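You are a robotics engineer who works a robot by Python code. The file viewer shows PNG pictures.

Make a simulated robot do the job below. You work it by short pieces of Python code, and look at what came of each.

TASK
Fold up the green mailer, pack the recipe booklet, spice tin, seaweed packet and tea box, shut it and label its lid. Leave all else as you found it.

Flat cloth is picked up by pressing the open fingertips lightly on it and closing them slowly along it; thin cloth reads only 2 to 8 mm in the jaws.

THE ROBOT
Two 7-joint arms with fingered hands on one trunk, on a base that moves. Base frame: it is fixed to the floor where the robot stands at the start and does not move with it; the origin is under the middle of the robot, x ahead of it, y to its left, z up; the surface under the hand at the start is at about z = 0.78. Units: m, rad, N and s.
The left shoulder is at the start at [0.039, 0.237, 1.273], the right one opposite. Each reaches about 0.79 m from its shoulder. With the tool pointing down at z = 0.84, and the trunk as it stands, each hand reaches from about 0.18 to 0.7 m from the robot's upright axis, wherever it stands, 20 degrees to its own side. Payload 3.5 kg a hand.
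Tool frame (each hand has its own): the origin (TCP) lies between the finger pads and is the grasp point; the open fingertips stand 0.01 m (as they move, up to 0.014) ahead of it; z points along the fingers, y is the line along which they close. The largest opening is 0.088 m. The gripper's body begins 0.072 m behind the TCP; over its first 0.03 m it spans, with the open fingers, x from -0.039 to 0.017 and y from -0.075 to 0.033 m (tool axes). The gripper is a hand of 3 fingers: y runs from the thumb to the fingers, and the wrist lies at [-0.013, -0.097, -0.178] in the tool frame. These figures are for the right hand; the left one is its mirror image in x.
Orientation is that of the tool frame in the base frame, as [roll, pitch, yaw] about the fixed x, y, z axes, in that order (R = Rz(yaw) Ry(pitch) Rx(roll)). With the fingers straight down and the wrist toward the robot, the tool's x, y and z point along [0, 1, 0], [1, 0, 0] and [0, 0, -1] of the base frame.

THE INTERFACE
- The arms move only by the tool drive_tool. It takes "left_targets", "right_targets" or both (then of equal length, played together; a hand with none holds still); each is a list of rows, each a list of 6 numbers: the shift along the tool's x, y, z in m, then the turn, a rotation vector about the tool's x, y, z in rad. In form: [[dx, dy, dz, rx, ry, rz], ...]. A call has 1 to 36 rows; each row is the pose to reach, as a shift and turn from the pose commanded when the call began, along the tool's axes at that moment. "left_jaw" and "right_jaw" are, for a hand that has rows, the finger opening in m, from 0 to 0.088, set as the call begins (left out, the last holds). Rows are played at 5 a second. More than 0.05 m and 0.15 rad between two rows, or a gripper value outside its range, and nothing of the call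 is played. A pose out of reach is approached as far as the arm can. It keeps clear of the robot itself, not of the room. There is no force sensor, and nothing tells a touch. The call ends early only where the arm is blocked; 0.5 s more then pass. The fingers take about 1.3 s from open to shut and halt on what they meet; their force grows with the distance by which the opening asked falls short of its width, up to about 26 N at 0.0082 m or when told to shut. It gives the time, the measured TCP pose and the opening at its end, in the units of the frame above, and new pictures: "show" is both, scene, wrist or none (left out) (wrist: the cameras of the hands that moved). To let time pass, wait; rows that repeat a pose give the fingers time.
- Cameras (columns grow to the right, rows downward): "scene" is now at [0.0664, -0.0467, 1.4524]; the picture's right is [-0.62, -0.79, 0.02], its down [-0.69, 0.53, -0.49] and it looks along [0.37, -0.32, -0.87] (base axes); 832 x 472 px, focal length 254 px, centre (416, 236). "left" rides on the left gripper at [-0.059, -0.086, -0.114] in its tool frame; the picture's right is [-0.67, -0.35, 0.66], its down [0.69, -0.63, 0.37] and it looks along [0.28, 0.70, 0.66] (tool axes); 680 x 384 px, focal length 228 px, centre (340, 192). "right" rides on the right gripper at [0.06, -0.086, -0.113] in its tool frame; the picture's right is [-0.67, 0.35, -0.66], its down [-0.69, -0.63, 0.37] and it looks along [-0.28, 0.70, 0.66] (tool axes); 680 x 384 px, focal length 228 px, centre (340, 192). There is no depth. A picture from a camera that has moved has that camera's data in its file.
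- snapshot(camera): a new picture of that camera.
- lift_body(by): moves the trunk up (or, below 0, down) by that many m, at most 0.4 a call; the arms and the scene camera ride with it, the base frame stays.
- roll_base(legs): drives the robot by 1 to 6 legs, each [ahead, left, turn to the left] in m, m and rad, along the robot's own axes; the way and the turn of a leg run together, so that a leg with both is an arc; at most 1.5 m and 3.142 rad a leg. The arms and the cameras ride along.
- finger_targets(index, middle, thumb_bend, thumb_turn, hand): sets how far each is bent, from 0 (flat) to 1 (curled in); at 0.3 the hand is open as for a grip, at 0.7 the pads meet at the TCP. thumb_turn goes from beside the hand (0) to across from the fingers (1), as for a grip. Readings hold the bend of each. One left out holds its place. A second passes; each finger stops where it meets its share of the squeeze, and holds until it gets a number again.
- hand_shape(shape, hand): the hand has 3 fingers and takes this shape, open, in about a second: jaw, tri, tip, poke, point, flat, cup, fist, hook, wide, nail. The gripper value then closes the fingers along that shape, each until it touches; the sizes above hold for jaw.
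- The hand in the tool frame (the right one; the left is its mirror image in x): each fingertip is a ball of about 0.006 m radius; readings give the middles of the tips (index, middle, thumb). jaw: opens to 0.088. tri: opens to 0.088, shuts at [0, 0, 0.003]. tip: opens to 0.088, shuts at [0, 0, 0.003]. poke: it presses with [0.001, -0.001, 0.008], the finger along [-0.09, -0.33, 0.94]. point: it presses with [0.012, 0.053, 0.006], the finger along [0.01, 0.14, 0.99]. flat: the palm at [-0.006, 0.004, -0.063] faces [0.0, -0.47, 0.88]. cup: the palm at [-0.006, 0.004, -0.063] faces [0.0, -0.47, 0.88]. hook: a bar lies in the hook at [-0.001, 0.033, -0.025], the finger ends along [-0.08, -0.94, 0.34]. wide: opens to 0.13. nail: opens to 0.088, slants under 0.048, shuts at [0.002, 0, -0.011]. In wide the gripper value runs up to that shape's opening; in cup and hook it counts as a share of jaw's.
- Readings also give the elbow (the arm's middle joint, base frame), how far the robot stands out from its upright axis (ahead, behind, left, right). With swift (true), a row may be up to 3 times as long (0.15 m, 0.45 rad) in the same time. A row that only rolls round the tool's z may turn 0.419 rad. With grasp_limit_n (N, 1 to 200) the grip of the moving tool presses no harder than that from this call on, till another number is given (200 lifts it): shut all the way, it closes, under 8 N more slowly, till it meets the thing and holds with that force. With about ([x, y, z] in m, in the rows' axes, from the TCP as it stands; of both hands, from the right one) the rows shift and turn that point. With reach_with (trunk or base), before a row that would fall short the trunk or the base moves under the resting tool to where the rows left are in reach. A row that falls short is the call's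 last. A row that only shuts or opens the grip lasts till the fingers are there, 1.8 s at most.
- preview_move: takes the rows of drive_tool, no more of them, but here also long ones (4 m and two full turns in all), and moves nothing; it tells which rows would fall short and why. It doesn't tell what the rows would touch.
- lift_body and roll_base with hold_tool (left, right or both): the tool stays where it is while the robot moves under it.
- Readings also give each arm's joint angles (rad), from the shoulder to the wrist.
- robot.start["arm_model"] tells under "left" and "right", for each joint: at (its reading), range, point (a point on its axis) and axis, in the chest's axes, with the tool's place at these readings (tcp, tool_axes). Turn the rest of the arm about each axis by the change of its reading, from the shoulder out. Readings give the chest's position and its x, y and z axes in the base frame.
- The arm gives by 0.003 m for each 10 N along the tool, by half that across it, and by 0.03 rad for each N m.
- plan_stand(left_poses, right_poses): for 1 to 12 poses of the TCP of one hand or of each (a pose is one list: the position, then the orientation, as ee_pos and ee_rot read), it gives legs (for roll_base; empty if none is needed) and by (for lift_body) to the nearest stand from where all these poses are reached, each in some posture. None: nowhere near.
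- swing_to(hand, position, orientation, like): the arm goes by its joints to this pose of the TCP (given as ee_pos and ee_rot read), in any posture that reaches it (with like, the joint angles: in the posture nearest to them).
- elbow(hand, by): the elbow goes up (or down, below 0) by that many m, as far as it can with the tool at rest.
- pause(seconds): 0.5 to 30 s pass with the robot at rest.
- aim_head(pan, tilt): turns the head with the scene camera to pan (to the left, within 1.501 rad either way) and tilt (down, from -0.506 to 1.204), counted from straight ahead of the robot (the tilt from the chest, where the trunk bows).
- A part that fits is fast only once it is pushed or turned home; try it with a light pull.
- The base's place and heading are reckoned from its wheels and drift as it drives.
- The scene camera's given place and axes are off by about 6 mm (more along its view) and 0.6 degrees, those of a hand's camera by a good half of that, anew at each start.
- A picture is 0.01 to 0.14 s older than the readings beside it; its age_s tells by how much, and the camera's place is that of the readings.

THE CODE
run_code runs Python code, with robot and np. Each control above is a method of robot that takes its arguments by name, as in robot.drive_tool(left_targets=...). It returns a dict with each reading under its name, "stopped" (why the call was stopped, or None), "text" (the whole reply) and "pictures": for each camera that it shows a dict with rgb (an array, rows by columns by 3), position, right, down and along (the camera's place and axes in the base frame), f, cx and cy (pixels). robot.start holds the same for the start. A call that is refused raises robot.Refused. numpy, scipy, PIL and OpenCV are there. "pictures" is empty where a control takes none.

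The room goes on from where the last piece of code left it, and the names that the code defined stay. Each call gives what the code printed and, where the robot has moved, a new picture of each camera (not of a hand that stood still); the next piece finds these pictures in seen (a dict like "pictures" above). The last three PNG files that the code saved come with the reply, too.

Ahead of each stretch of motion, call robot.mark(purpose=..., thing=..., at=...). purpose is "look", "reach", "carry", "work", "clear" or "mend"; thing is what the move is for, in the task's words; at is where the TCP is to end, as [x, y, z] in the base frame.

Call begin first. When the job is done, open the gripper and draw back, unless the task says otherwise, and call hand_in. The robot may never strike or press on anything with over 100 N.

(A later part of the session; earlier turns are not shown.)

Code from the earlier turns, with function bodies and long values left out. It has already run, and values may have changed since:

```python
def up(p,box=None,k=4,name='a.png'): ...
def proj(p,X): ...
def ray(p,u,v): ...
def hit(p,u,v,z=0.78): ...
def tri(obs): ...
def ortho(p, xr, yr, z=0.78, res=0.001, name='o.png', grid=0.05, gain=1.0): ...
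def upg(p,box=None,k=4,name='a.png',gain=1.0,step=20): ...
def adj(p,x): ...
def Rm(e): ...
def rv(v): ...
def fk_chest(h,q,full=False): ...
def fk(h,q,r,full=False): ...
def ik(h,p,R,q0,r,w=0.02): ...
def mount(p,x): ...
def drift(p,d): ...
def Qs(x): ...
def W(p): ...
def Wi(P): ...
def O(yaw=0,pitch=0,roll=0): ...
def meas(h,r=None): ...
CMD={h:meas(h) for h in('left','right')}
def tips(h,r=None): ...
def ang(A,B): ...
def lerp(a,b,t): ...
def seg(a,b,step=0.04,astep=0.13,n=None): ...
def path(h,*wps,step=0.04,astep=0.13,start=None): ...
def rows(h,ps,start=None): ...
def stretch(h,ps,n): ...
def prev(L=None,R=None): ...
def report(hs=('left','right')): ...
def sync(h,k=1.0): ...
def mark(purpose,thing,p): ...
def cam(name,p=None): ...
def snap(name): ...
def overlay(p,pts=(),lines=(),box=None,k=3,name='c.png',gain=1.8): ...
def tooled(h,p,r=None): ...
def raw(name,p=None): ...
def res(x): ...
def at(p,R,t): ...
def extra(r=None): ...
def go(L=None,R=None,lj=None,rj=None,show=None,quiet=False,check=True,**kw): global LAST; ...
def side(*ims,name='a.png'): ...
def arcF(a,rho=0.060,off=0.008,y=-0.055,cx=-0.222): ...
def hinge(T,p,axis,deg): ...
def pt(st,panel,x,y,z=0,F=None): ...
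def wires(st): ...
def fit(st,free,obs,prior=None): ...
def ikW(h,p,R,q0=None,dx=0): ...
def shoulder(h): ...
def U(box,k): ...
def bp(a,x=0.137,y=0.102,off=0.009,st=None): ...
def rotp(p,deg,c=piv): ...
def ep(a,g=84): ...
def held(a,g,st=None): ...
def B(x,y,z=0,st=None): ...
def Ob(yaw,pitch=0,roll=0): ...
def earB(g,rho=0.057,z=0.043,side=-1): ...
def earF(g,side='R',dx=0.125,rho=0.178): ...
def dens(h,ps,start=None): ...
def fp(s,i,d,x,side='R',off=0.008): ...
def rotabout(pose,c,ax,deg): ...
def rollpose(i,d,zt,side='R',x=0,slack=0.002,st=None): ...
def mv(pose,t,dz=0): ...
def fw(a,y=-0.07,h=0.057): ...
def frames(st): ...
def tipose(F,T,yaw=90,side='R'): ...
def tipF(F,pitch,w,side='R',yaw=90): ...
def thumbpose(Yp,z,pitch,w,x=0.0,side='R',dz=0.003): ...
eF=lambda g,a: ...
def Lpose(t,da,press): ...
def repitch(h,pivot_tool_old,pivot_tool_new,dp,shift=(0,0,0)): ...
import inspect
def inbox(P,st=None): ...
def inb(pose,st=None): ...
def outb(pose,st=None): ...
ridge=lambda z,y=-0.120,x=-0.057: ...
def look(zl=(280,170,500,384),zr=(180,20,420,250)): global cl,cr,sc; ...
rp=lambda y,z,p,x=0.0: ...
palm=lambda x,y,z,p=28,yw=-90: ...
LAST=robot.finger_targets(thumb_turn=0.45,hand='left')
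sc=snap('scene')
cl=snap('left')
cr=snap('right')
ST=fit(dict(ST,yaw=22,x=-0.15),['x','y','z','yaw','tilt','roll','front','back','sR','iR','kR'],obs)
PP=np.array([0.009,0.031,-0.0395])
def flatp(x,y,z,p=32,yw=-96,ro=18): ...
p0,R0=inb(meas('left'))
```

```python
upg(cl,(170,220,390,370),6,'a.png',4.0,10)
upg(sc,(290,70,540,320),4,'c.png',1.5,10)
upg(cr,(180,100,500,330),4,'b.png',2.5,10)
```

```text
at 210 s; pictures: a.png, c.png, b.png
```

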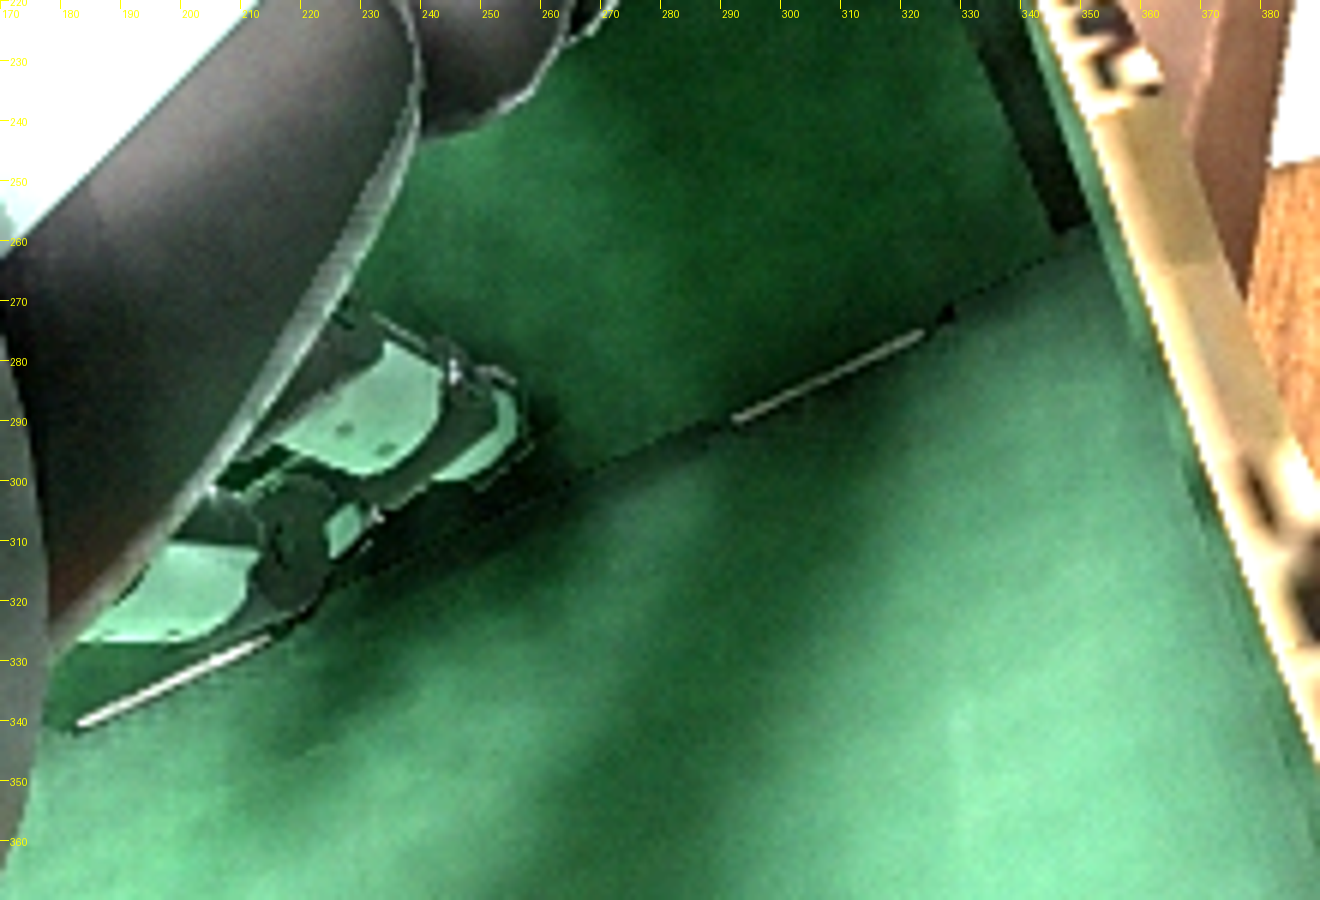

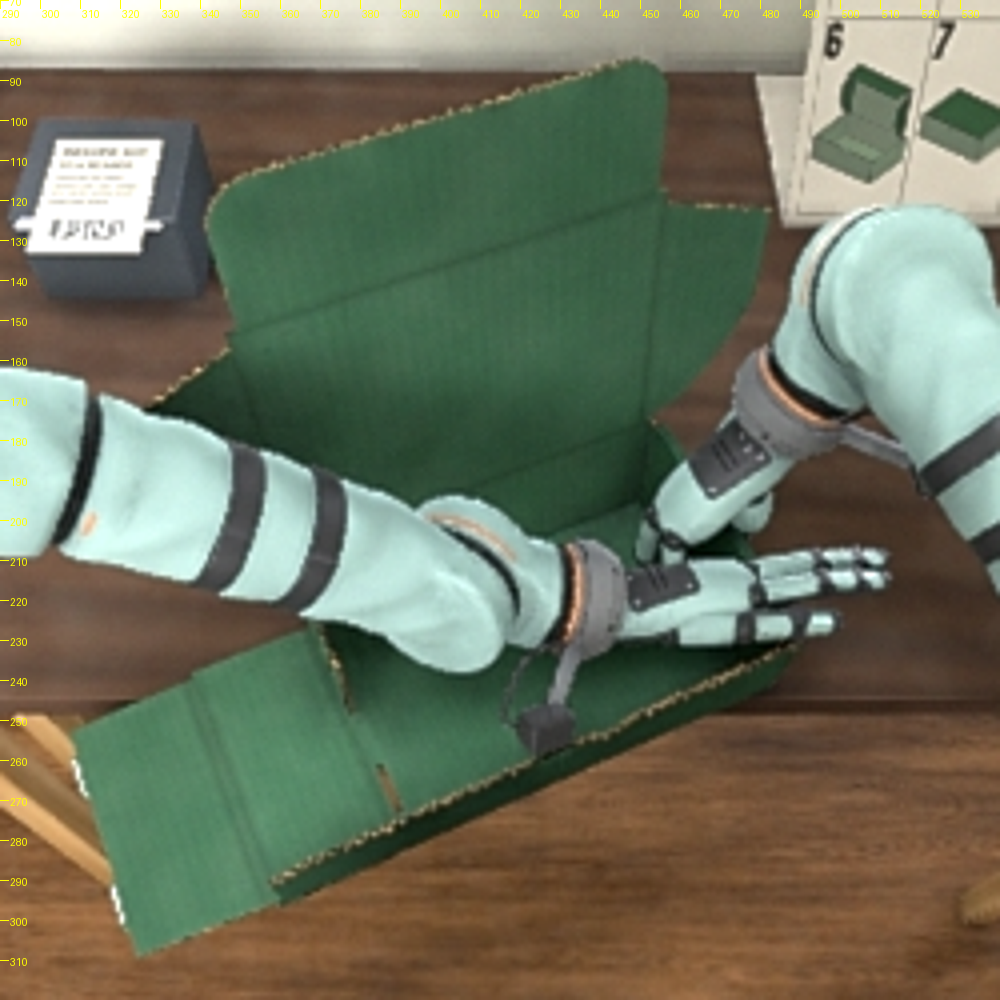

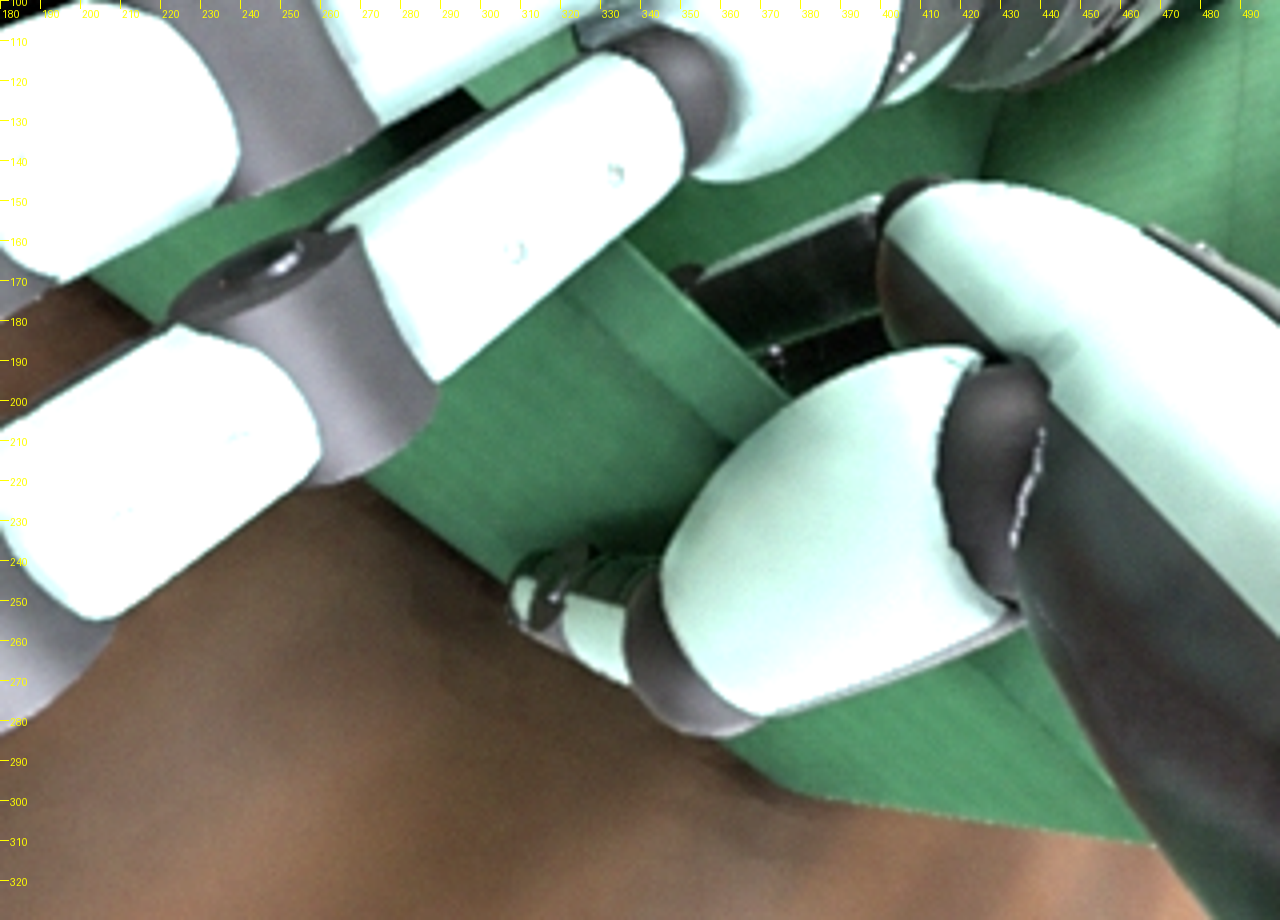

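```python
ul=U((170,220),6); us=U((290,70),4); ur=U((180,100),4)
obs=[(cr,ur(790,792),'base',0.0807,-0.1235),
(cl,ul(735,420),'iR',-0.028,-0.2815),(cl,ul(922,333),'iR',-0.056,-0.2815),(cl,ul(78,725),'iR',0.056,-0.2815),(cl,ul(268,637),'iR',0.028,-0.2815),(cl,(321.5,164),'front',-0.1547,-0.1215),
(sc,us(770,209),'dR',0.278,-0.178),(sc,us(229,335),'lid',0.308,0.1125),(sc,us(73,733),'iL',0.073,0.279),(sc,us(138,956),'iL',-0.073,0.279),(sc,us(272,883),'eFL',-0.136,0.196),(sc,us(381,765),'base',-0.026,0.117),(sc,us(400,811),'base',-0.058,0.117)]
ST_prev=dict(ST)
ST=fit(dict(ST,kR=-22),['x','y','yaw','front','back','iR'],obs)
print('L tips box',np.round(inbox(tips('left')),4).tolist()); print('R tips box',np.round(inbox(tips('right')),4).tolist())
print('tab',inbox(pt(ST,'iR',0,-0.282)),'c3',inbox(pt(ST,'iR',0,-0.205)))
p0,R0=inb(meas('left')); print('PP',p0+R0@PP); print('rightTCP',inb(meas('right'))[0])
overlay(cl,[],wires(ST),(170,140,390,370),5,'a.png',4.0)
overlay(cr,[],wires(ST),(180,60,500,330),4,'b.png',2.0)
```

```text
{'x': -0.1632, 'y': -0.0169, 'yaw': 25.3056, 'front': 85.5207, 'back': 84.7951, 'iR': 177.0326} res [ 1.1  1.  -2.4  1.   2.1 -1.3 -1.4  1.5  3.4 -1.1 -0.  -0.1 -1.6 -0.2  0.5  1.  -0.6 -0.4  0.2 -0.6 -0.6  0.2 -0.3 -0.4  0.2 -0.4]
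L tips box [[-0.0781, -0.1705, 0.0852], [-0.063, -0.1846, 0.0774], [-0.0876, -0.1311, 0.0857]]
R tips box [[-0.0086, -0.1108, 0.0175], [0.0109, -0.1104, 0.0181], [0.0011, -0.1282, 0.0213]]
tab [-0.     -0.1121  0.0017] c3 [-0.     -0.1181  0.0784]
PP [-0.0546 -0.1226  0.0668]
rightTCP [ 0.0019 -0.1201  0.021 ]
at 210 s; pictures: a.png, b.png
```

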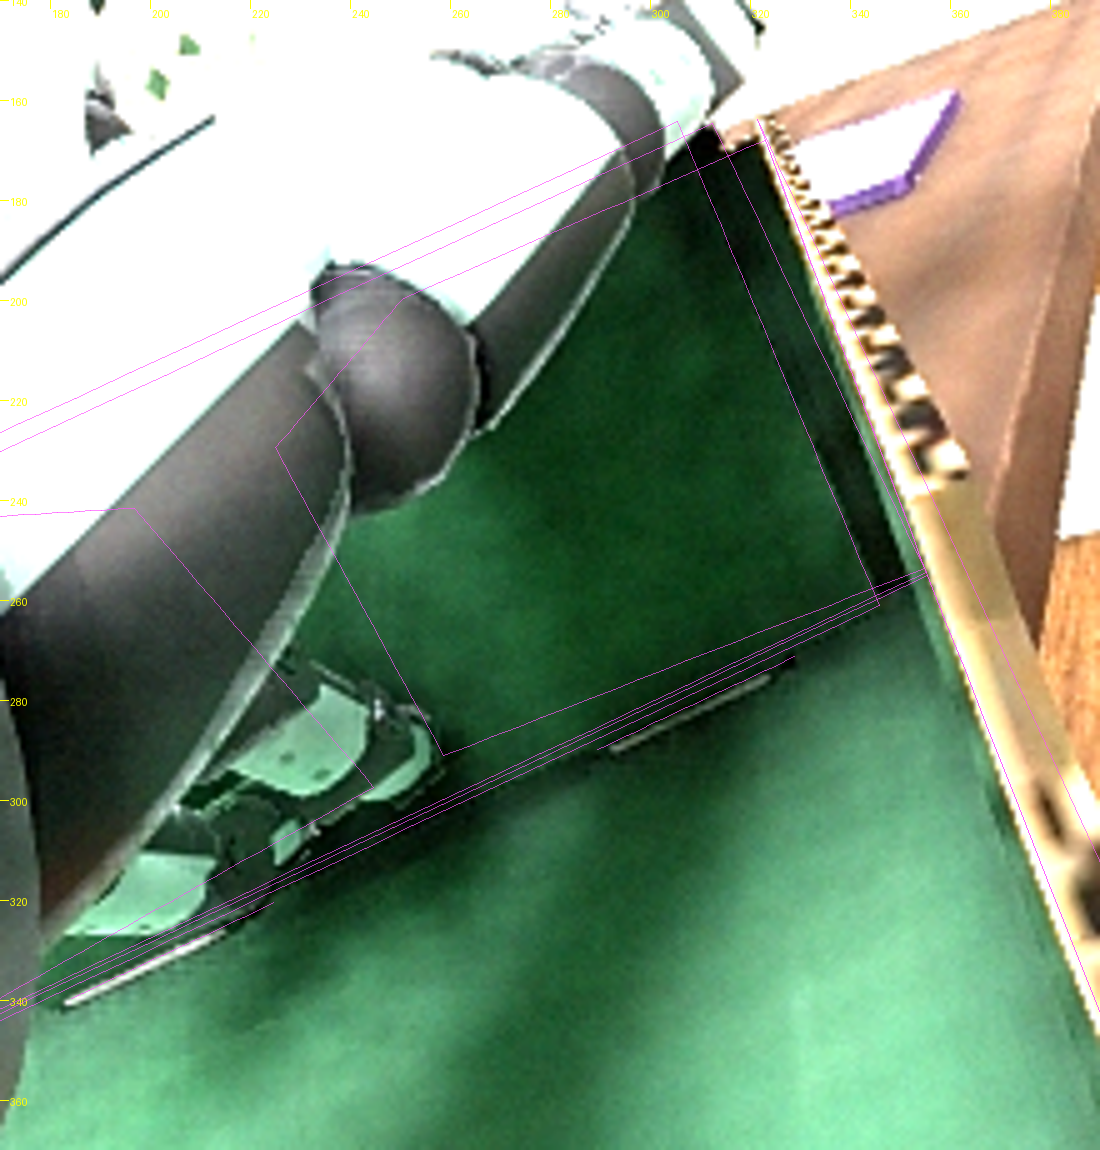

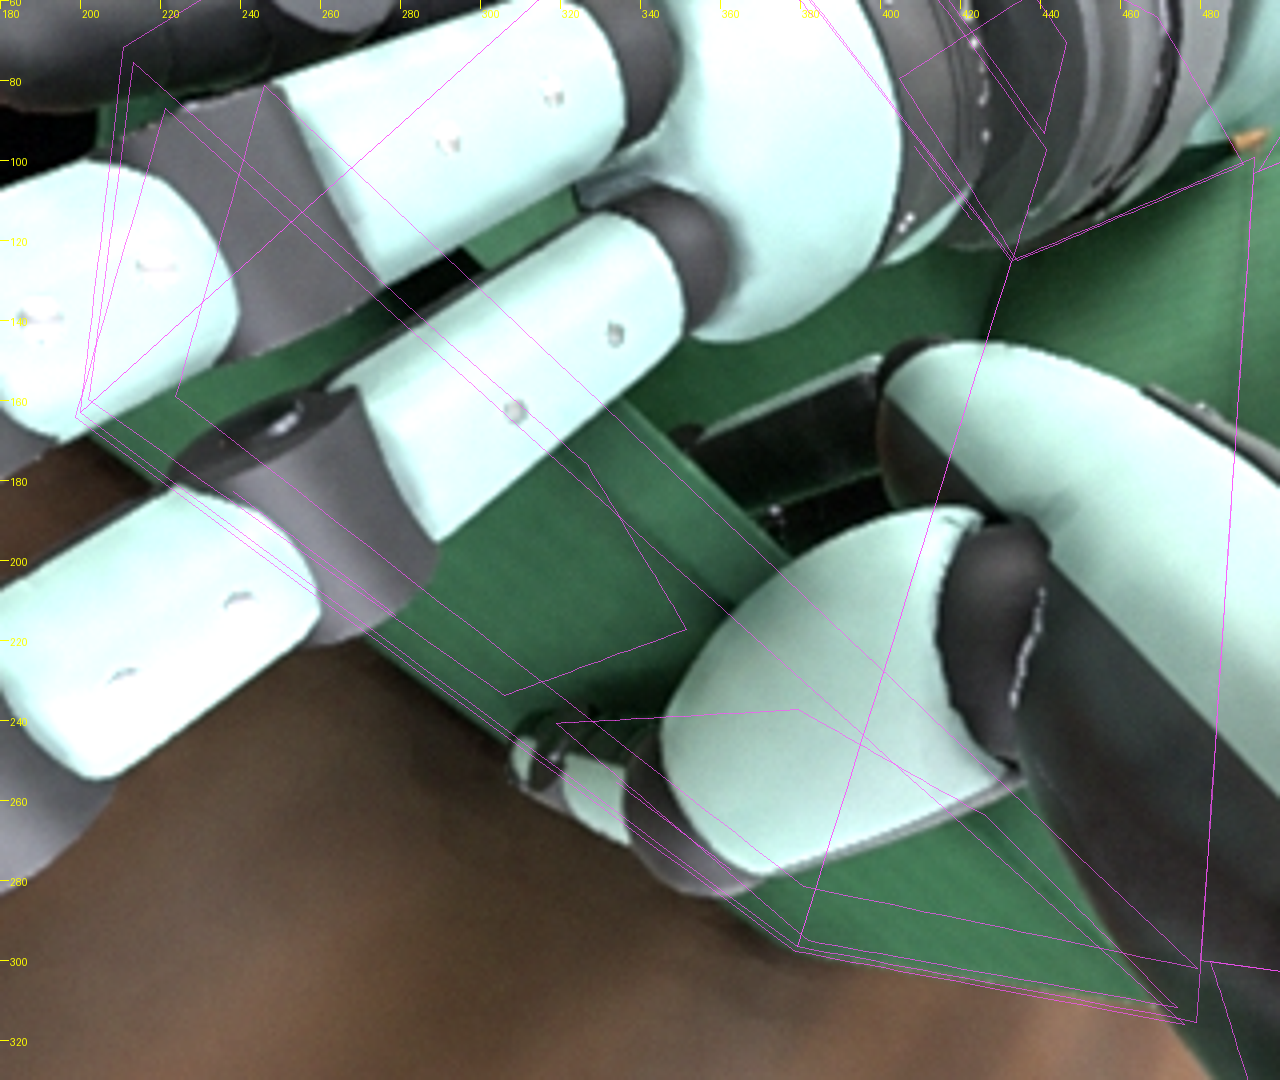

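```python
print(LAST['text'][-600:])
mark('work','green mailer',CMD['left'][0]-[0,0,0.013])
pL,RL=CMD['left']; pR,RR=CMD['right']
yo=frames(ST)['base'][0]@np.array([0,-1,0])
go(L=[(pL-[0,0,d],RL) for d in(0.003,0.006,0.009,0.012,0.014)],R=[(pR+yo*0.002*t,RR) for t in(0.5,1,1,1,1)])
print(LAST['text'][:300])
p0,R0=inb(meas('left')); print('PP',p0+R0@PP)
look()
upg(cl,(170,220,390,370),6,'a.png',4.0,10)
upg(cr,(180,100,500,330),4,'b.png',2.5,10)
```

```text
.0089, 0.002], [-0.0082, 0.0107, 0.0011], [0.0002, -0.0081, 0.0011]]
right_joint angles: [0.717, 0.422, -0.414, 1.487, 1.824, -2.122, -0.539]
right_elbow: [0.012, -0.612, 0.944]
left joints allow a turn about the tool's z of: [1.396, 0.0]
right joints allow a turn about the tool's z of: [2.094, -2.618]
trunk travel left (down, up): [-0.24, 0.215]
robot x, y, heading: [-0.2028, -0.2606, -0.114]
stands out: [0.556, 0.258, 0.319, 0.4]
chest position: [-0.1943, -0.2622, 1.1632]
chest axes: [[0.9856, -0.1118, -0.1265], [0.1128, 0.9936, 0.0005], [0.1256, -0.0148, 0.992]]
head pan, tilt: [0.0, 0.981]
NOTE ["left joints allow a turn about the tool's z of: [1.396, 0.0]", "right joints allow a turn about the tool's z of: [2.094, -3.316]"]
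t 211.9
left tcp [-0.1861 -0.1526  0.019 ] err mm [4.  1.2 9.1] rot [-0.1 -1.7  0. ] open 0.0259 fingers [0.0, 0.0, 0.32, 0.05]
   tipsW [[-0.159, -0.2041, 0.0798], [-0.1397, -0.2115, 0.0768], [-0.1855, -0.1738, 0.0795]] tool [[-0.0103, 0.0808, -0.0213], [0.0067, 0.0926, -0.0185], [-0.0277, 0.0468, -0.034]] q [1.358, 0.351, -1.859, 1.401, 1.15, 0.368, 0.393]
right tcp [-0.1115 -0.1257  0.0203] err mm [-2.1 -0.1  0.4] rot [ 0.1 -0.1  0.2] open 0.0108 jaw [0.69, 0.66, 0.66, 1.0]
   tipsW [[-0.1192, -0.1183, 0.0167], [-0.1066, -0.1113, 0.0171], [-0.1084, -0.1331, 0.0215]] tool [[0.0045, 0.0102, 0.0019], [-0.0097, 0.0121, 0.0012], [-0.0003, -0.0081, 0.0002]] q [0.721, 0.422, -0.41, 1.47, 1.827, -2.122, -0.553]
clock: 211.9
left_ee_pos: [0.1679, -0.4638, 0.8025]
left_ee_rot: [2.567, 0.407, 0.109]
left_opening: 0.0259
left_shape: fingers
left_bend: [0.0, 0.0, 0.32, 0.05]
left_fingertips: [[-0.0103, 0.0808, -0.0213], [0.0067, 0.0926, -0.0185], [-0.0277, 0.0468, -0.034]]
left_joint angles: [1.358, 0.351, -1.8
PP [-0.0523 -0.1234  0.062 ]
L tips box [[-0.0763, -0.171, 0.0804], [-0.0619, -0.1859, 0.0774], [-0.0872, -0.1323, 0.0801]]
R tips box [[-0.0035, -0.1104, 0.0173], [0.0108, -0.1095, 0.0177], [-0.0001, -0.1285, 0.0221]]
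at 212 s; pictures: scene, left, a.png, b.png
```

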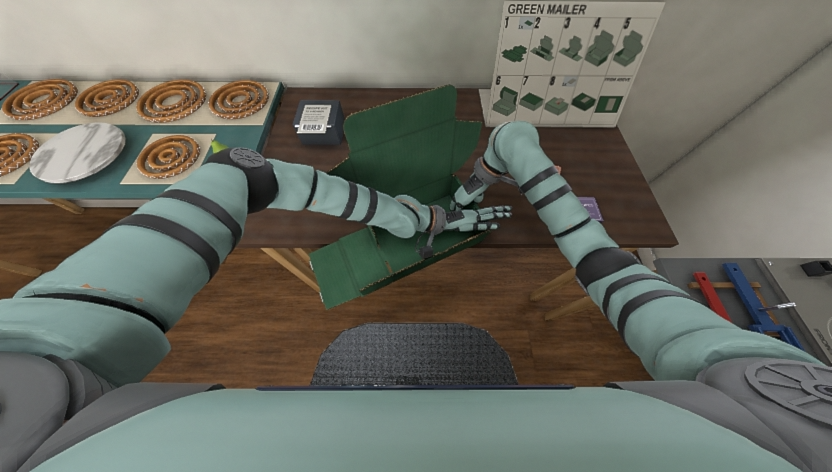

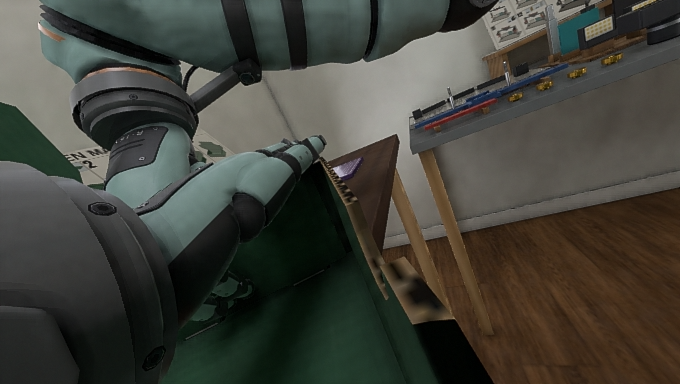

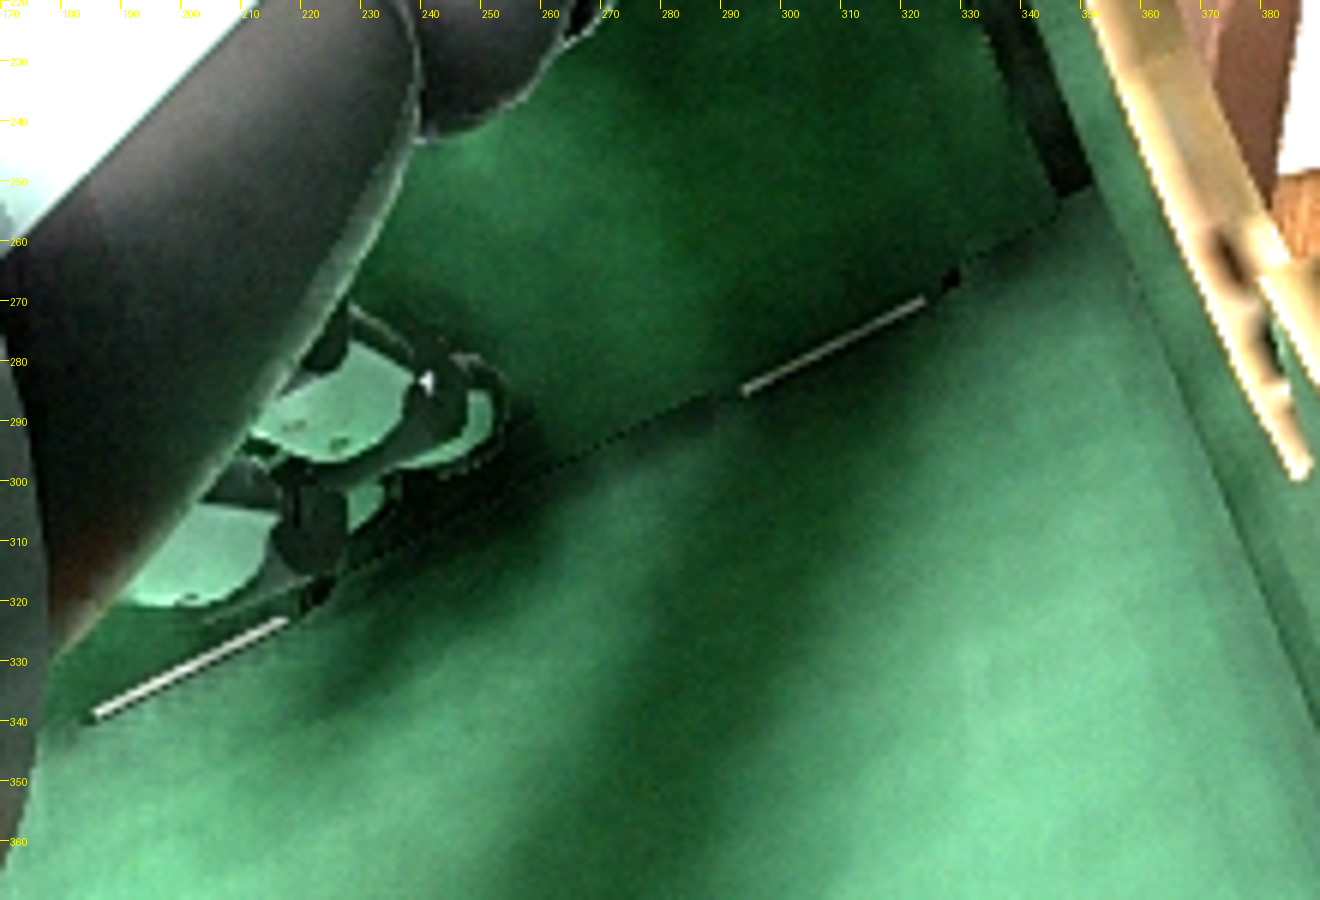

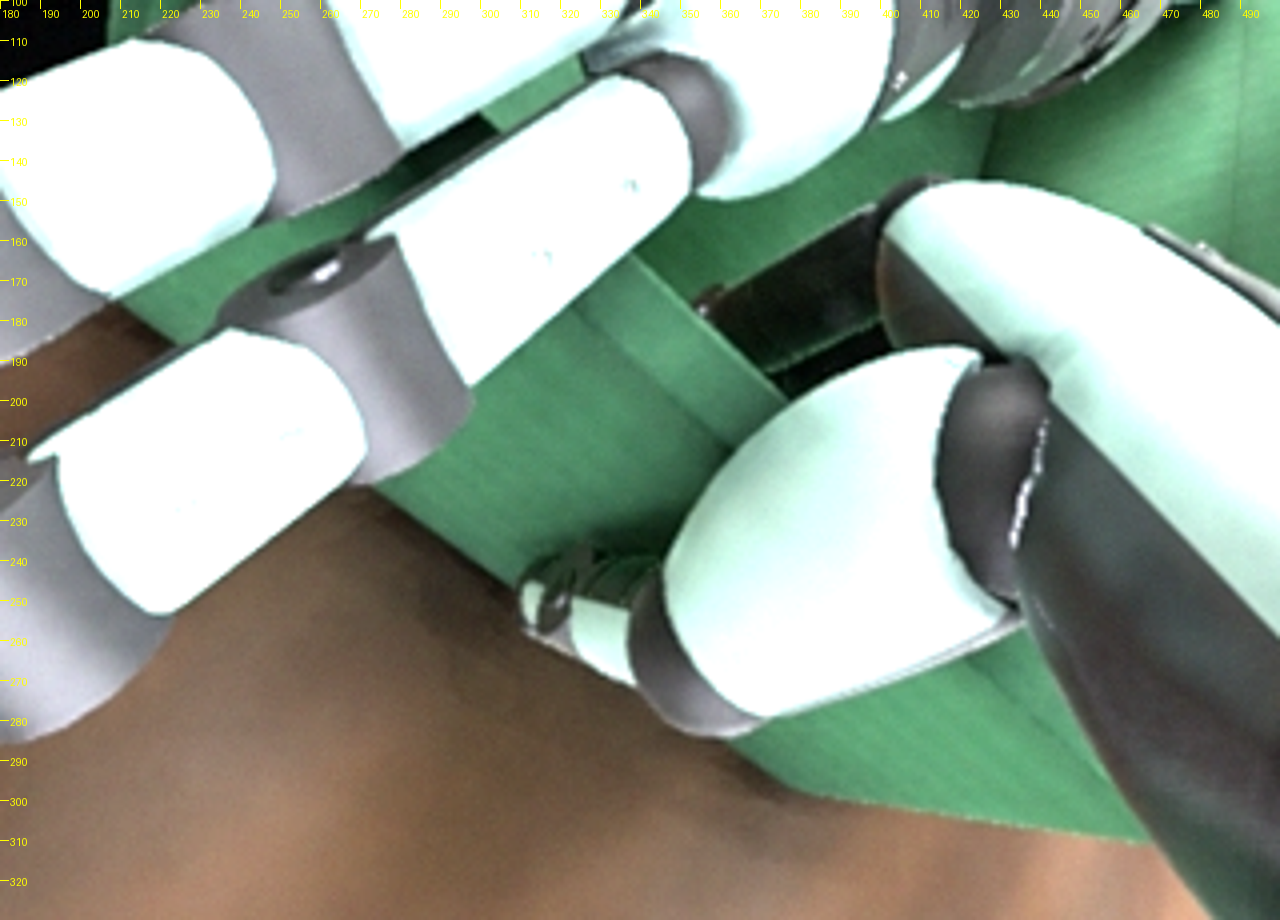

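```python
p0,R0=inb(CMD['left']); c0=p0+R0@PP; print(c0)
Lup=dens('left',[outb((p0+[0.003,0,0.016],R0)),outb((p0+[0.008,0.03,0.034],R0)),flatp(-0.04,-0.04,0.108,28,-96,14),flatp(-0.04,-0.02,0.125,24,-93,5)])
for P in Lup:
    p,R=inb(P); print(np.round(p,3),'cam',np.round(p+R@[-0.059,-0.086,-0.114],3),'tips',np.round(p+np.array(LAST['left_fingertips'])@R.T,3).tolist())
p,R=inb(meas('right')); print('right cam',p+R@[0.06,-0.086,-0.113])
mark('reach','green mailer',B(-0.05,-0.119,0.022))
go(L=Lup)
report(['right'])
look()
upg(cl,(200,150,460,384),5,'a.png',3.5,10)
upg(cr,None,2,'b.png',2.0,20)
```

```text
[-0.0554 -0.1234  0.052 ]
[-0.08  -0.112  0.026] cam [-0.083  0.025  0.097] tips [[-0.076, -0.171, 0.086], [-0.062, -0.186, 0.083], [-0.087, -0.133, 0.087]]
[-0.075 -0.082  0.044] cam [-0.078  0.055  0.115] tips [[-0.071, -0.141, 0.104], [-0.057, -0.156, 0.101], [-0.082, -0.103, 0.105]]
[-0.067 -0.056  0.053] cam [-0.083  0.08   0.126] tips [[-0.067, -0.116, 0.112], [-0.052, -0.13, 0.11], [-0.079, -0.078, 0.112]]
[-0.06  -0.029  0.062] cam [-0.089  0.104  0.135] tips [[-0.062, -0.09, 0.12], [-0.046, -0.104, 0.119], [-0.077, -0.053, 0.119]]
[-0.056 -0.018  0.07 ] cam [-0.094  0.112  0.144] tips [[-0.062, -0.081, 0.125], [-0.046, -0.094, 0.125], [-0.077, -0.044, 0.125]]
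[-0.053 -0.007  0.077] cam [-0.1    0.12   0.151] tips [[-0.061, -0.072, 0.13], [-0.045, -0.085, 0.131], [-0.077, -0.035, 0.13]]
right cam [-0.0649 -0.181   0.1469]
NOTE ["left joints allow a turn about the tool's z of: [0.349, -0.873]"]
t 213.6
left tcp [-0.2079 -0.0451  0.0769] err mm [-0.2  0.7  0.2] rot [ 0.2  0.1 -0. ] open 0.0248 fingers [0.0, 0.0, 0.32, 0.05]
   tipsW [[-0.1881, -0.1076, 0.1297], [-0.1668, -0.1092, 0.1267], [-0.217, -0.0802, 0.1289]] tool [[-0.0103, 0.0808, -0.0213], [0.0089, 0.0891, -0.0162], [-0.0263, 0.0466, -0.034]] q [1.765, 0.613, -2.18, 2.072, 2.306, 0.723, -0.922]
right tcp [-0.109  -0.126   0.0204] err mm [ 0.5 -0.4  0.5] rot [ 0.1 -0.1  0.2] open 0.0116 jaw [0.69, 0.67, 0.66, 1.0]
   tipsW [[-0.1163, -0.1192, 0.0172], [-0.1034, -0.1122, 0.0165], [-0.1058, -0.1334, 0.0216]] tool [[0.0044, 0.0094, 0.0016], [-0.0101, 0.0114, 0.002], [-0.0003, -0.0081, 0.0002]] q [0.723, 0.426, -0.412, 1.48, 1.833, -2.128, -0.543]
L tips box [[-0.0613, -0.0714, 0.1303], [-0.0427, -0.0819, 0.1273], [-0.0757, -0.0342, 0.1295]]
R tips box [[-0.0013, -0.1126, 0.0178], [0.0133, -0.1117, 0.0171], [0.0021, -0.1299, 0.0222]]
at 214 s; pictures: scene, left, a.png, b.png
```

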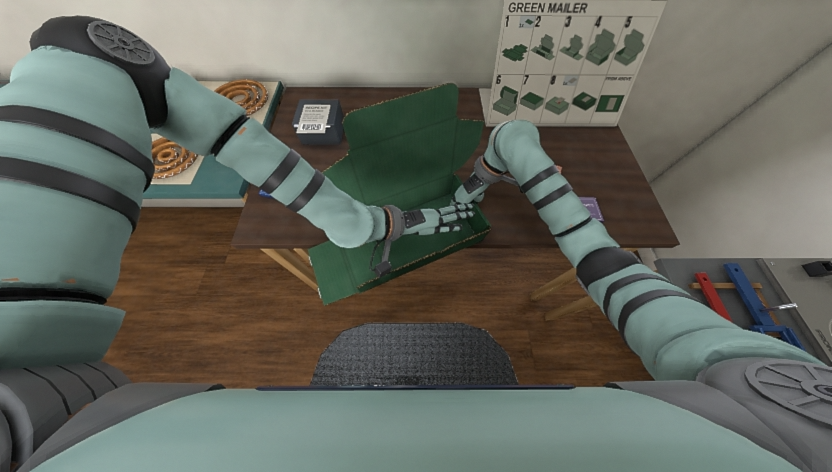

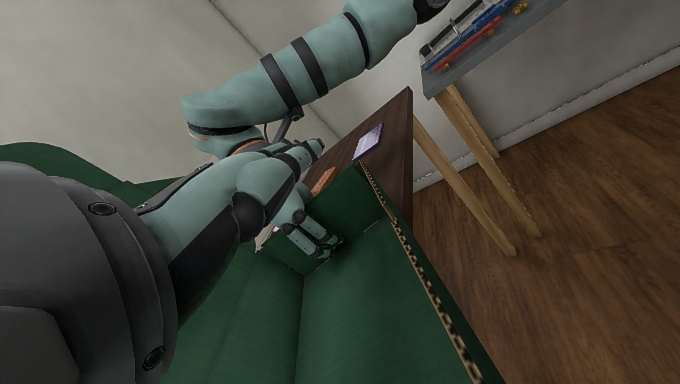

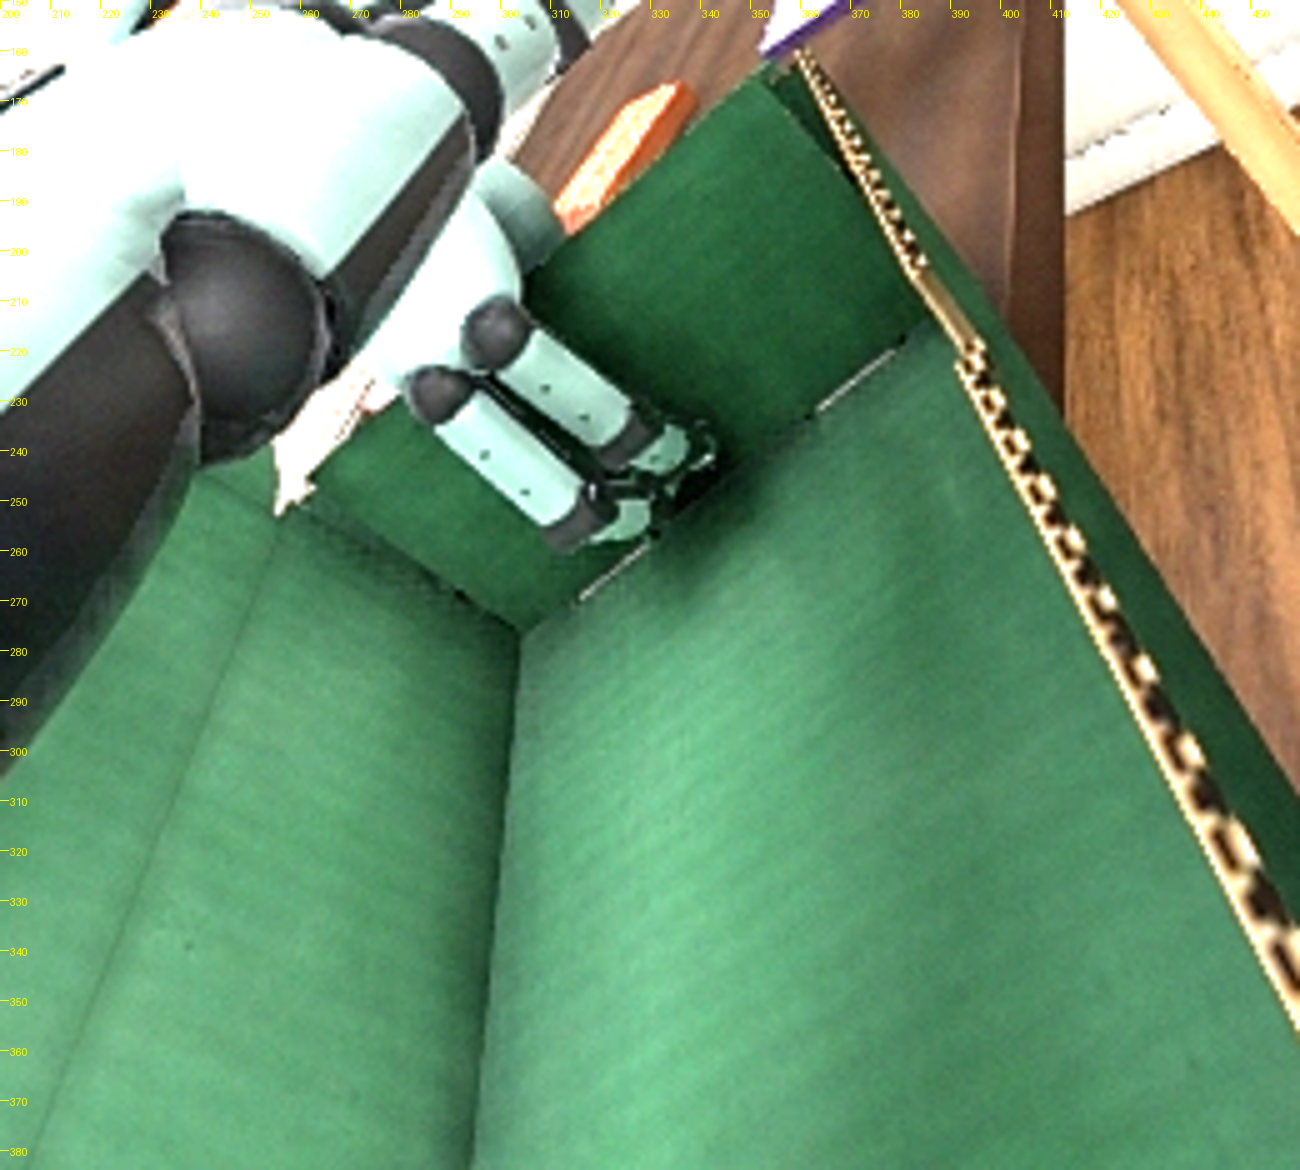

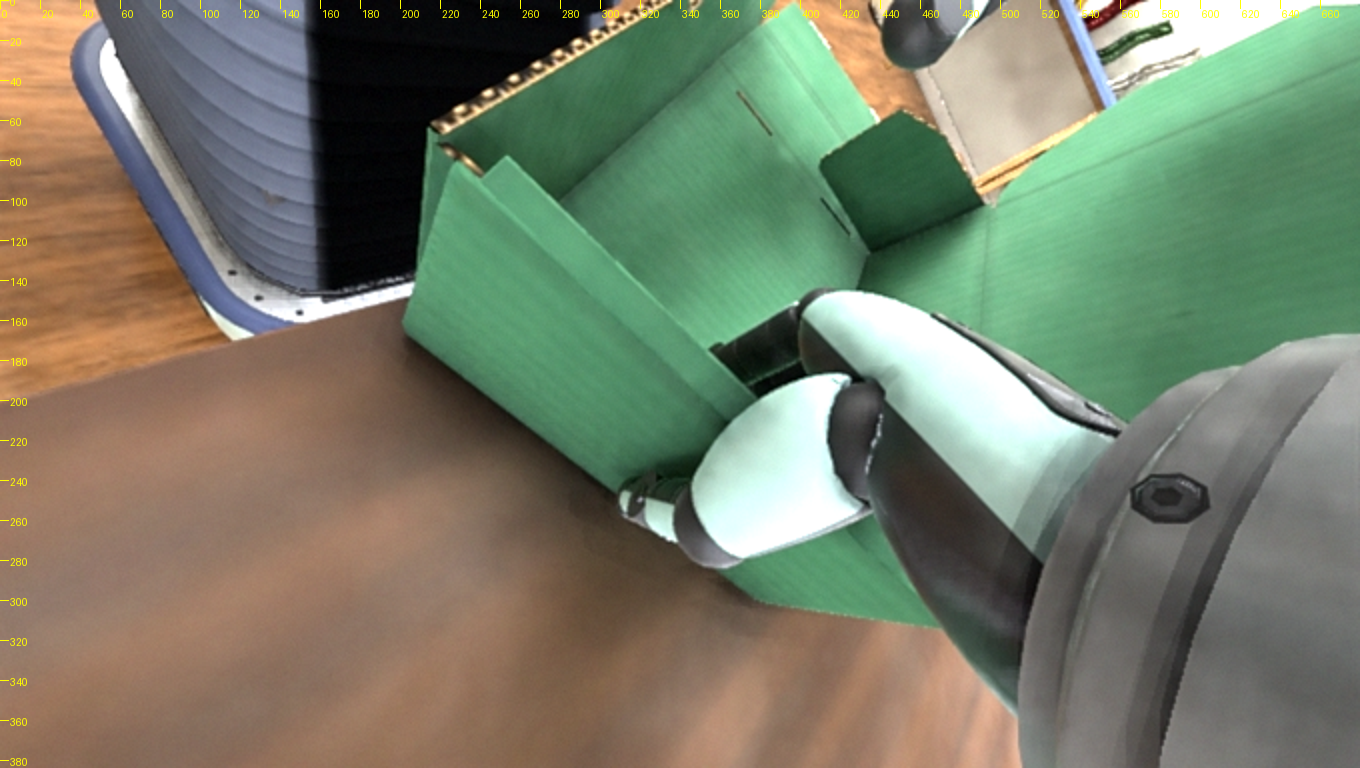

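```python
ul=U((200,150),5)
obs=[(cr,(202,164.5),'base',-0.0807,-0.1235),(cr,(378,300.5),'base',0.0807,-0.1235),(cr,(216,63.5),'front',-0.1547,-0.1215),(cr,(226,81),'sR',-0.0807,-0.198),(cr,(434,125),'base',0.0795,0.1195),(cr,(369,45.5),'base',-0.058,0.117),(cr,(386,67),'base',-0.026,0.117),(cr,(491,103),'back',0.152,0.12),
(cl,ul(818,412),'iR',-0.028,-0.2815),(cl,ul(894,351),'iR',-0.056,-0.2815),(cl,ul(581,600),'iR',0.056,-0.2815),(cl,ul(647,546),'iR',0.028,-0.2815),(cl,ul(798,52),'front',-0.1547,-0.1215),(cl,ul(762,78),'iR',-0.077,-0.205)]
ST=fit(ST,['x','y','z','yaw','roll','front','back','sR','iR'],obs)
print('R tips box',np.round(inbox(tips('right')),4).tolist()); print('tab',inbox(pt(ST,'iR',0,-0.282)),'c3',inbox(pt(ST,'iR',0,-0.205)))
lp=lambda y,z,p,x=-0.05,ro=6: outb((np.array([x,y,z]),O(-90,p,ro)))
Lw=dens('left',[lp(-0.06,0.098,20),lp(-0.114,0.098,20),lp(-0.117,0.07,16),lp(-0.119,0.023,10)])
print(len(Lw),prev(L=Lw))
q=np.array(LAST['left_joint angles'])
for P in Lw:
    q=ikW('left',*P,q0=q)[0]; print(q.round(2))
print(LAST['left_elbow'],Wi(LAST['left_elbow']))
```

```text
{'x': -0.1601, 'y': -0.0151, 'z': 0.0001, 'yaw': 24.1547, 'roll': -0.1048, 'front': 84.7912, 'back': 86.7016, 'sR': 88.4282, 'iR': 179.3741} res [-0.7 -3.3 -0.3 -2.  -1.   1.2  1.   0.8 -0.5  3.1 -0.1 -0.5 -0.4 -0.1  0.1 -0.1 -1.4  0.5  0.5 -1.1 -0.9  0.7  0.9 -0.5 -0.3 -0.7 -2.4 -1.5]
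R tips box [[-0.0026, -0.113, 0.0169], [0.012, -0.1119, 0.0162], [0.0011, -0.1302, 0.0213]]
tab [ 0.     -0.1152  0.0014] c3 [ 0.     -0.1182  0.0783]
7 every row is in reach
left fingertips at the last pose, as now bent (base frame): [[0.209, -0.534, 0.84], [0.23, -0.536, 0.838], [0.182, -0.505, 0.845]]
[ 1.89  0.48 -2.2   2.04  2.48  0.81 -1.01]
[ 2.01  0.36 -2.22  2.    2.65  0.86 -1.06]
[ 2.01  0.31 -2.19  1.91  2.71  0.8  -1.04]
[ 2.02  0.25 -2.17  1.81  2.77  0.73 -1.02]
[ 2.    0.18 -2.2   1.72  2.84  0.66 -1.01]
[ 1.99  0.1  -2.25  1.65  2.86  0.61 -0.95]
[ 2.    0.01 -2.33  1.57  2.86  0.55 -0.83]
[0.1945, -0.0158, 1.1991] [-0.2108  0.2955  0.4156]
at 214 s; pictures: scene
```

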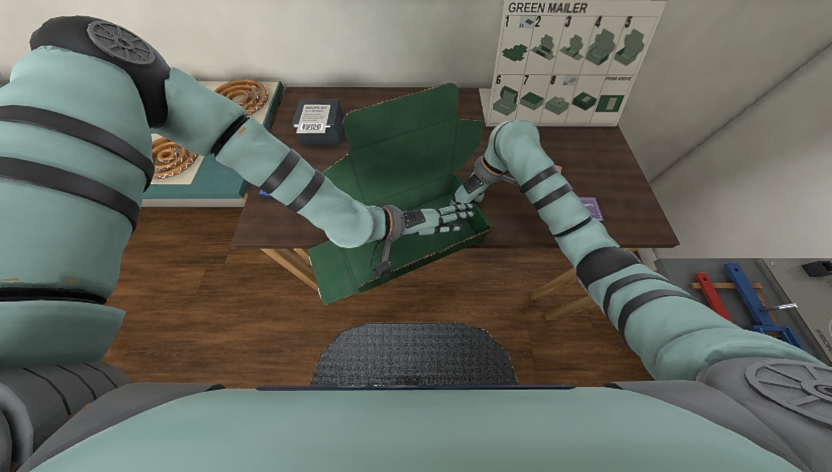

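```python
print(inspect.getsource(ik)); 
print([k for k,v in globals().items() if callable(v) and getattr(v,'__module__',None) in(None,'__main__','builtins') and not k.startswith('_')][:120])
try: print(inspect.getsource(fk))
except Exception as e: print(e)
for n,a in(('lid TL',('tuck',0.377,0.1)),('dust',('dL',0.278,0.178)),('lid TR',('tuck',0.377,-0.1))): print(n,pt(ST,*a))
```

```text
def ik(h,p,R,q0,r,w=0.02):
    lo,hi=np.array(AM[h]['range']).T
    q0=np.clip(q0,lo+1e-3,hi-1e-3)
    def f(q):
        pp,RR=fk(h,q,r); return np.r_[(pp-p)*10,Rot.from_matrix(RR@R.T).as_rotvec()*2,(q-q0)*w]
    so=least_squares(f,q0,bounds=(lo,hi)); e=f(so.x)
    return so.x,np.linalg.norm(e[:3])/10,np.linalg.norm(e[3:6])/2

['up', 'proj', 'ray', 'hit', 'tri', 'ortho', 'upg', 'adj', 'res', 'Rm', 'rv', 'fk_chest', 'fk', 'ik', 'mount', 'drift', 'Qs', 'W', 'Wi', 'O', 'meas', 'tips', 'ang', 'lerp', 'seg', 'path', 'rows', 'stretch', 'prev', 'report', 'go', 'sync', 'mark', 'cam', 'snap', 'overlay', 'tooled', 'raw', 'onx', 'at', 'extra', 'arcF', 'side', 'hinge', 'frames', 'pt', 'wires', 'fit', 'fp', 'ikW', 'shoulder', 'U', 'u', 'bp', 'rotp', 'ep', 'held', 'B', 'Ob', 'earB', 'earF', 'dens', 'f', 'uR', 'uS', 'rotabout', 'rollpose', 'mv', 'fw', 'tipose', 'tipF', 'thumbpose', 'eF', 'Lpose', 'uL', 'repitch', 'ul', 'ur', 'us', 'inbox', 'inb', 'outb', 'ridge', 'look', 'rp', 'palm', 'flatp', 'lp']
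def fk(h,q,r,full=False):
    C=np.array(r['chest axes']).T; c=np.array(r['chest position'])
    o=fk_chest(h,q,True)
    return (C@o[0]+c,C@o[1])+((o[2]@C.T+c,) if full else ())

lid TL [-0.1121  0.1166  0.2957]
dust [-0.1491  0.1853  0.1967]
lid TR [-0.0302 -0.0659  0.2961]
at 214 s; pictures: none, as the robot has not moved
```

```python
def lidpts(st=None):
    st=st or ST; F=frames(st); P=[]
    for x in np.linspace(0.155,0.308,8):
        for y in np.linspace(-0.1125,0.1125,10): P.append(pt(st,'lid',x,y,F=F))
    for x in np.linspace(0.308,0.377,4):
        for y in np.linspace(-0.105,0.105,10): P.append(pt(st,'tuck',x,y,F=F))
    for n,g in(('dL',1),('dR',-1)):
        for x,y in[(0.163,0.133),(0.185,0.158),(0.222,0.178),(0.25,0.178),(0.278,0.178),(0.29,0.145),(0.22,0.145),(0.25,0.145)]: P.append(pt(st,n,x,g*y,F=F))
    return np.array(P)
def segd(P,a,b):
    t=np.clip((P-a)@(b-a)/((b-a)@(b-a)),0,1); return np.linalg.norm(P-(a+t[:,None]*(b-a)),axis=1).min()
def arm(h,q):
    J=np.array([Wi(x) for x in fk(h,q,LAST,True)[2]]); return J
def clear(h,q,st=None):
    J=arm(h,q); P=lidpts(st); return 'elbow',J[3].round(3),'wrist',J[5].round(3),'d upper/fore',round(segd(P,J[1],J[3]),3),round(segd(P,J[3],J[5]),3)
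q=np.array(LAST['left_joint angles']); print(clear('left',q))
for P in Lw:
    q=ikW('left',*P,q0=q)[0]; print(q.round(2),clear('left',q))
q=np.array([1.36,0.36,-1.45,1.63,1.2,-0.9,0.55])
for P in Lw:
    q=ikW('left',*P,q0=q)[0]; print(q.round(2),clear('left',q))
```

```text
('elbow', array([-0.211,  0.299,  0.417]), 'wrist', array([-0.248,  0.114,  0.2  ]), 'd upper/fore', np.float64(0.236), np.float64(0.109))
[ 1.89  0.48 -2.2   2.04  2.48  0.81 -1.01] ('elbow', array([-0.209,  0.25 ,  0.444]), 'wrist', array([-0.249,  0.079,  0.216]), 'd upper/fore', np.float64(0.218), np.float64(0.122))
[ 2.01  0.36 -2.22  2.    2.65  0.86 -1.06] ('elbow', array([-0.217,  0.206,  0.469]), 'wrist', array([-0.249,  0.046,  0.232]), 'd upper/fore', np.float64(0.218), np.float64(0.126))
[ 2.01  0.31 -2.19  1.91  2.71  0.8  -1.04] ('elbow', array([-0.219,  0.188,  0.466]), 'wrist', array([-0.238,  0.022,  0.232]), 'd upper/fore', np.float64(0.21), np.float64(0.124))
[ 2.02  0.25 -2.17  1.81  2.77  0.73 -1.02] ('elbow', array([-0.221,  0.17 ,  0.461]), 'wrist', array([-0.227, -0.003,  0.232]), 'd upper/fore', np.float64(0.203), np.float64(0.126))
[ 2.    0.18 -2.2   1.72  2.84  0.66 -1.01] ('elbow', array([-0.224,  0.153,  0.448]), 'wrist', array([-0.222, -0.015,  0.215]), 'd upper/fore', np.float64(0.19), np.float64(0.126))
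[ 1.99  0.1  -2.25  1.65  2.86  0.61 -0.95] ('elbow', array([-0.229,  0.134,  0.439]), 'wrist', array([-0.218, -0.023,  0.198]), 'd upper/fore', np.float64(0.184), np.float64(0.129))
[ 2.    0.01 -2.33  1.57  2.86  0.55 -0.83] ('elbow', array([-0.238,  0.111,  0.431]), 'wrist', array([-0.214, -0.031,  0.182]), 'd upper/fore', np.float64(0.183), np.float64(0.136))
[ 0.89  0.6  -1.15  2.05  0.71 -0.85  0.74] ('elbow', array([-0.297,  0.362,  0.202]), 'wrist', array([-0.248,  0.079,  0.216]), 'd upper/fore', np.float64(0.231), np.float64(0.117))
[ 0.95  0.5  -1.15  2.01  0.69 -1.01  0.8 ] ('elbow', array([-0.283,  0.33 ,  0.203]), 'wrist', array([-0.249,  0.046,  0.232]), 'd upper/fore', np.float64(0.197), np.float64(0.118))
[ 0.99  0.43 -1.15  1.91  0.69 -1.    0.79] ('elbow', array([-0.274,  0.305,  0.204]), 'wrist', array([-0.238,  0.022,  0.232]), 'd upper/fore', np.float64(0.173), np.float64(0.111))
[ 1.03  0.35 -1.16  1.81  0.7  -0.98  0.78] ('elbow', array([-0.267,  0.28 ,  0.207]), 'wrist', array([-0.227, -0.003,  0.232]), 'd upper/fore', np.float64(0.152), np.float64(0.105))
[ 1.04  0.32 -1.2   1.73  0.72 -0.98  0.76] ('elbow', array([-0.266,  0.269,  0.206]), 'wrist', array([-0.222, -0.015,  0.215]), 'd upper/fore', np.float64(0.144), np.float64(0.104))
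[ 1.04  0.29 -1.23  1.66  0.74 -0.97  0.74] ('elbow', array([-0.267,  0.26 ,  0.204]), 'wrist', array([-0.218, -0.023,  0.198]), 'd upper/fore', np.float64(0.14), np.float64(0.104))
[ 1.05  0.26 -1.26  1.58  0.76 -0.96  0.71] ('elbow', array([-0.268,  0.25 ,  0.202]), 'wrist', array([-0.214, -0.031,  0.182]), 'd upper/fore', np.float64(0.136), np.float64(0.105))
at 214 s; pictures: none, as the robot has not moved
```

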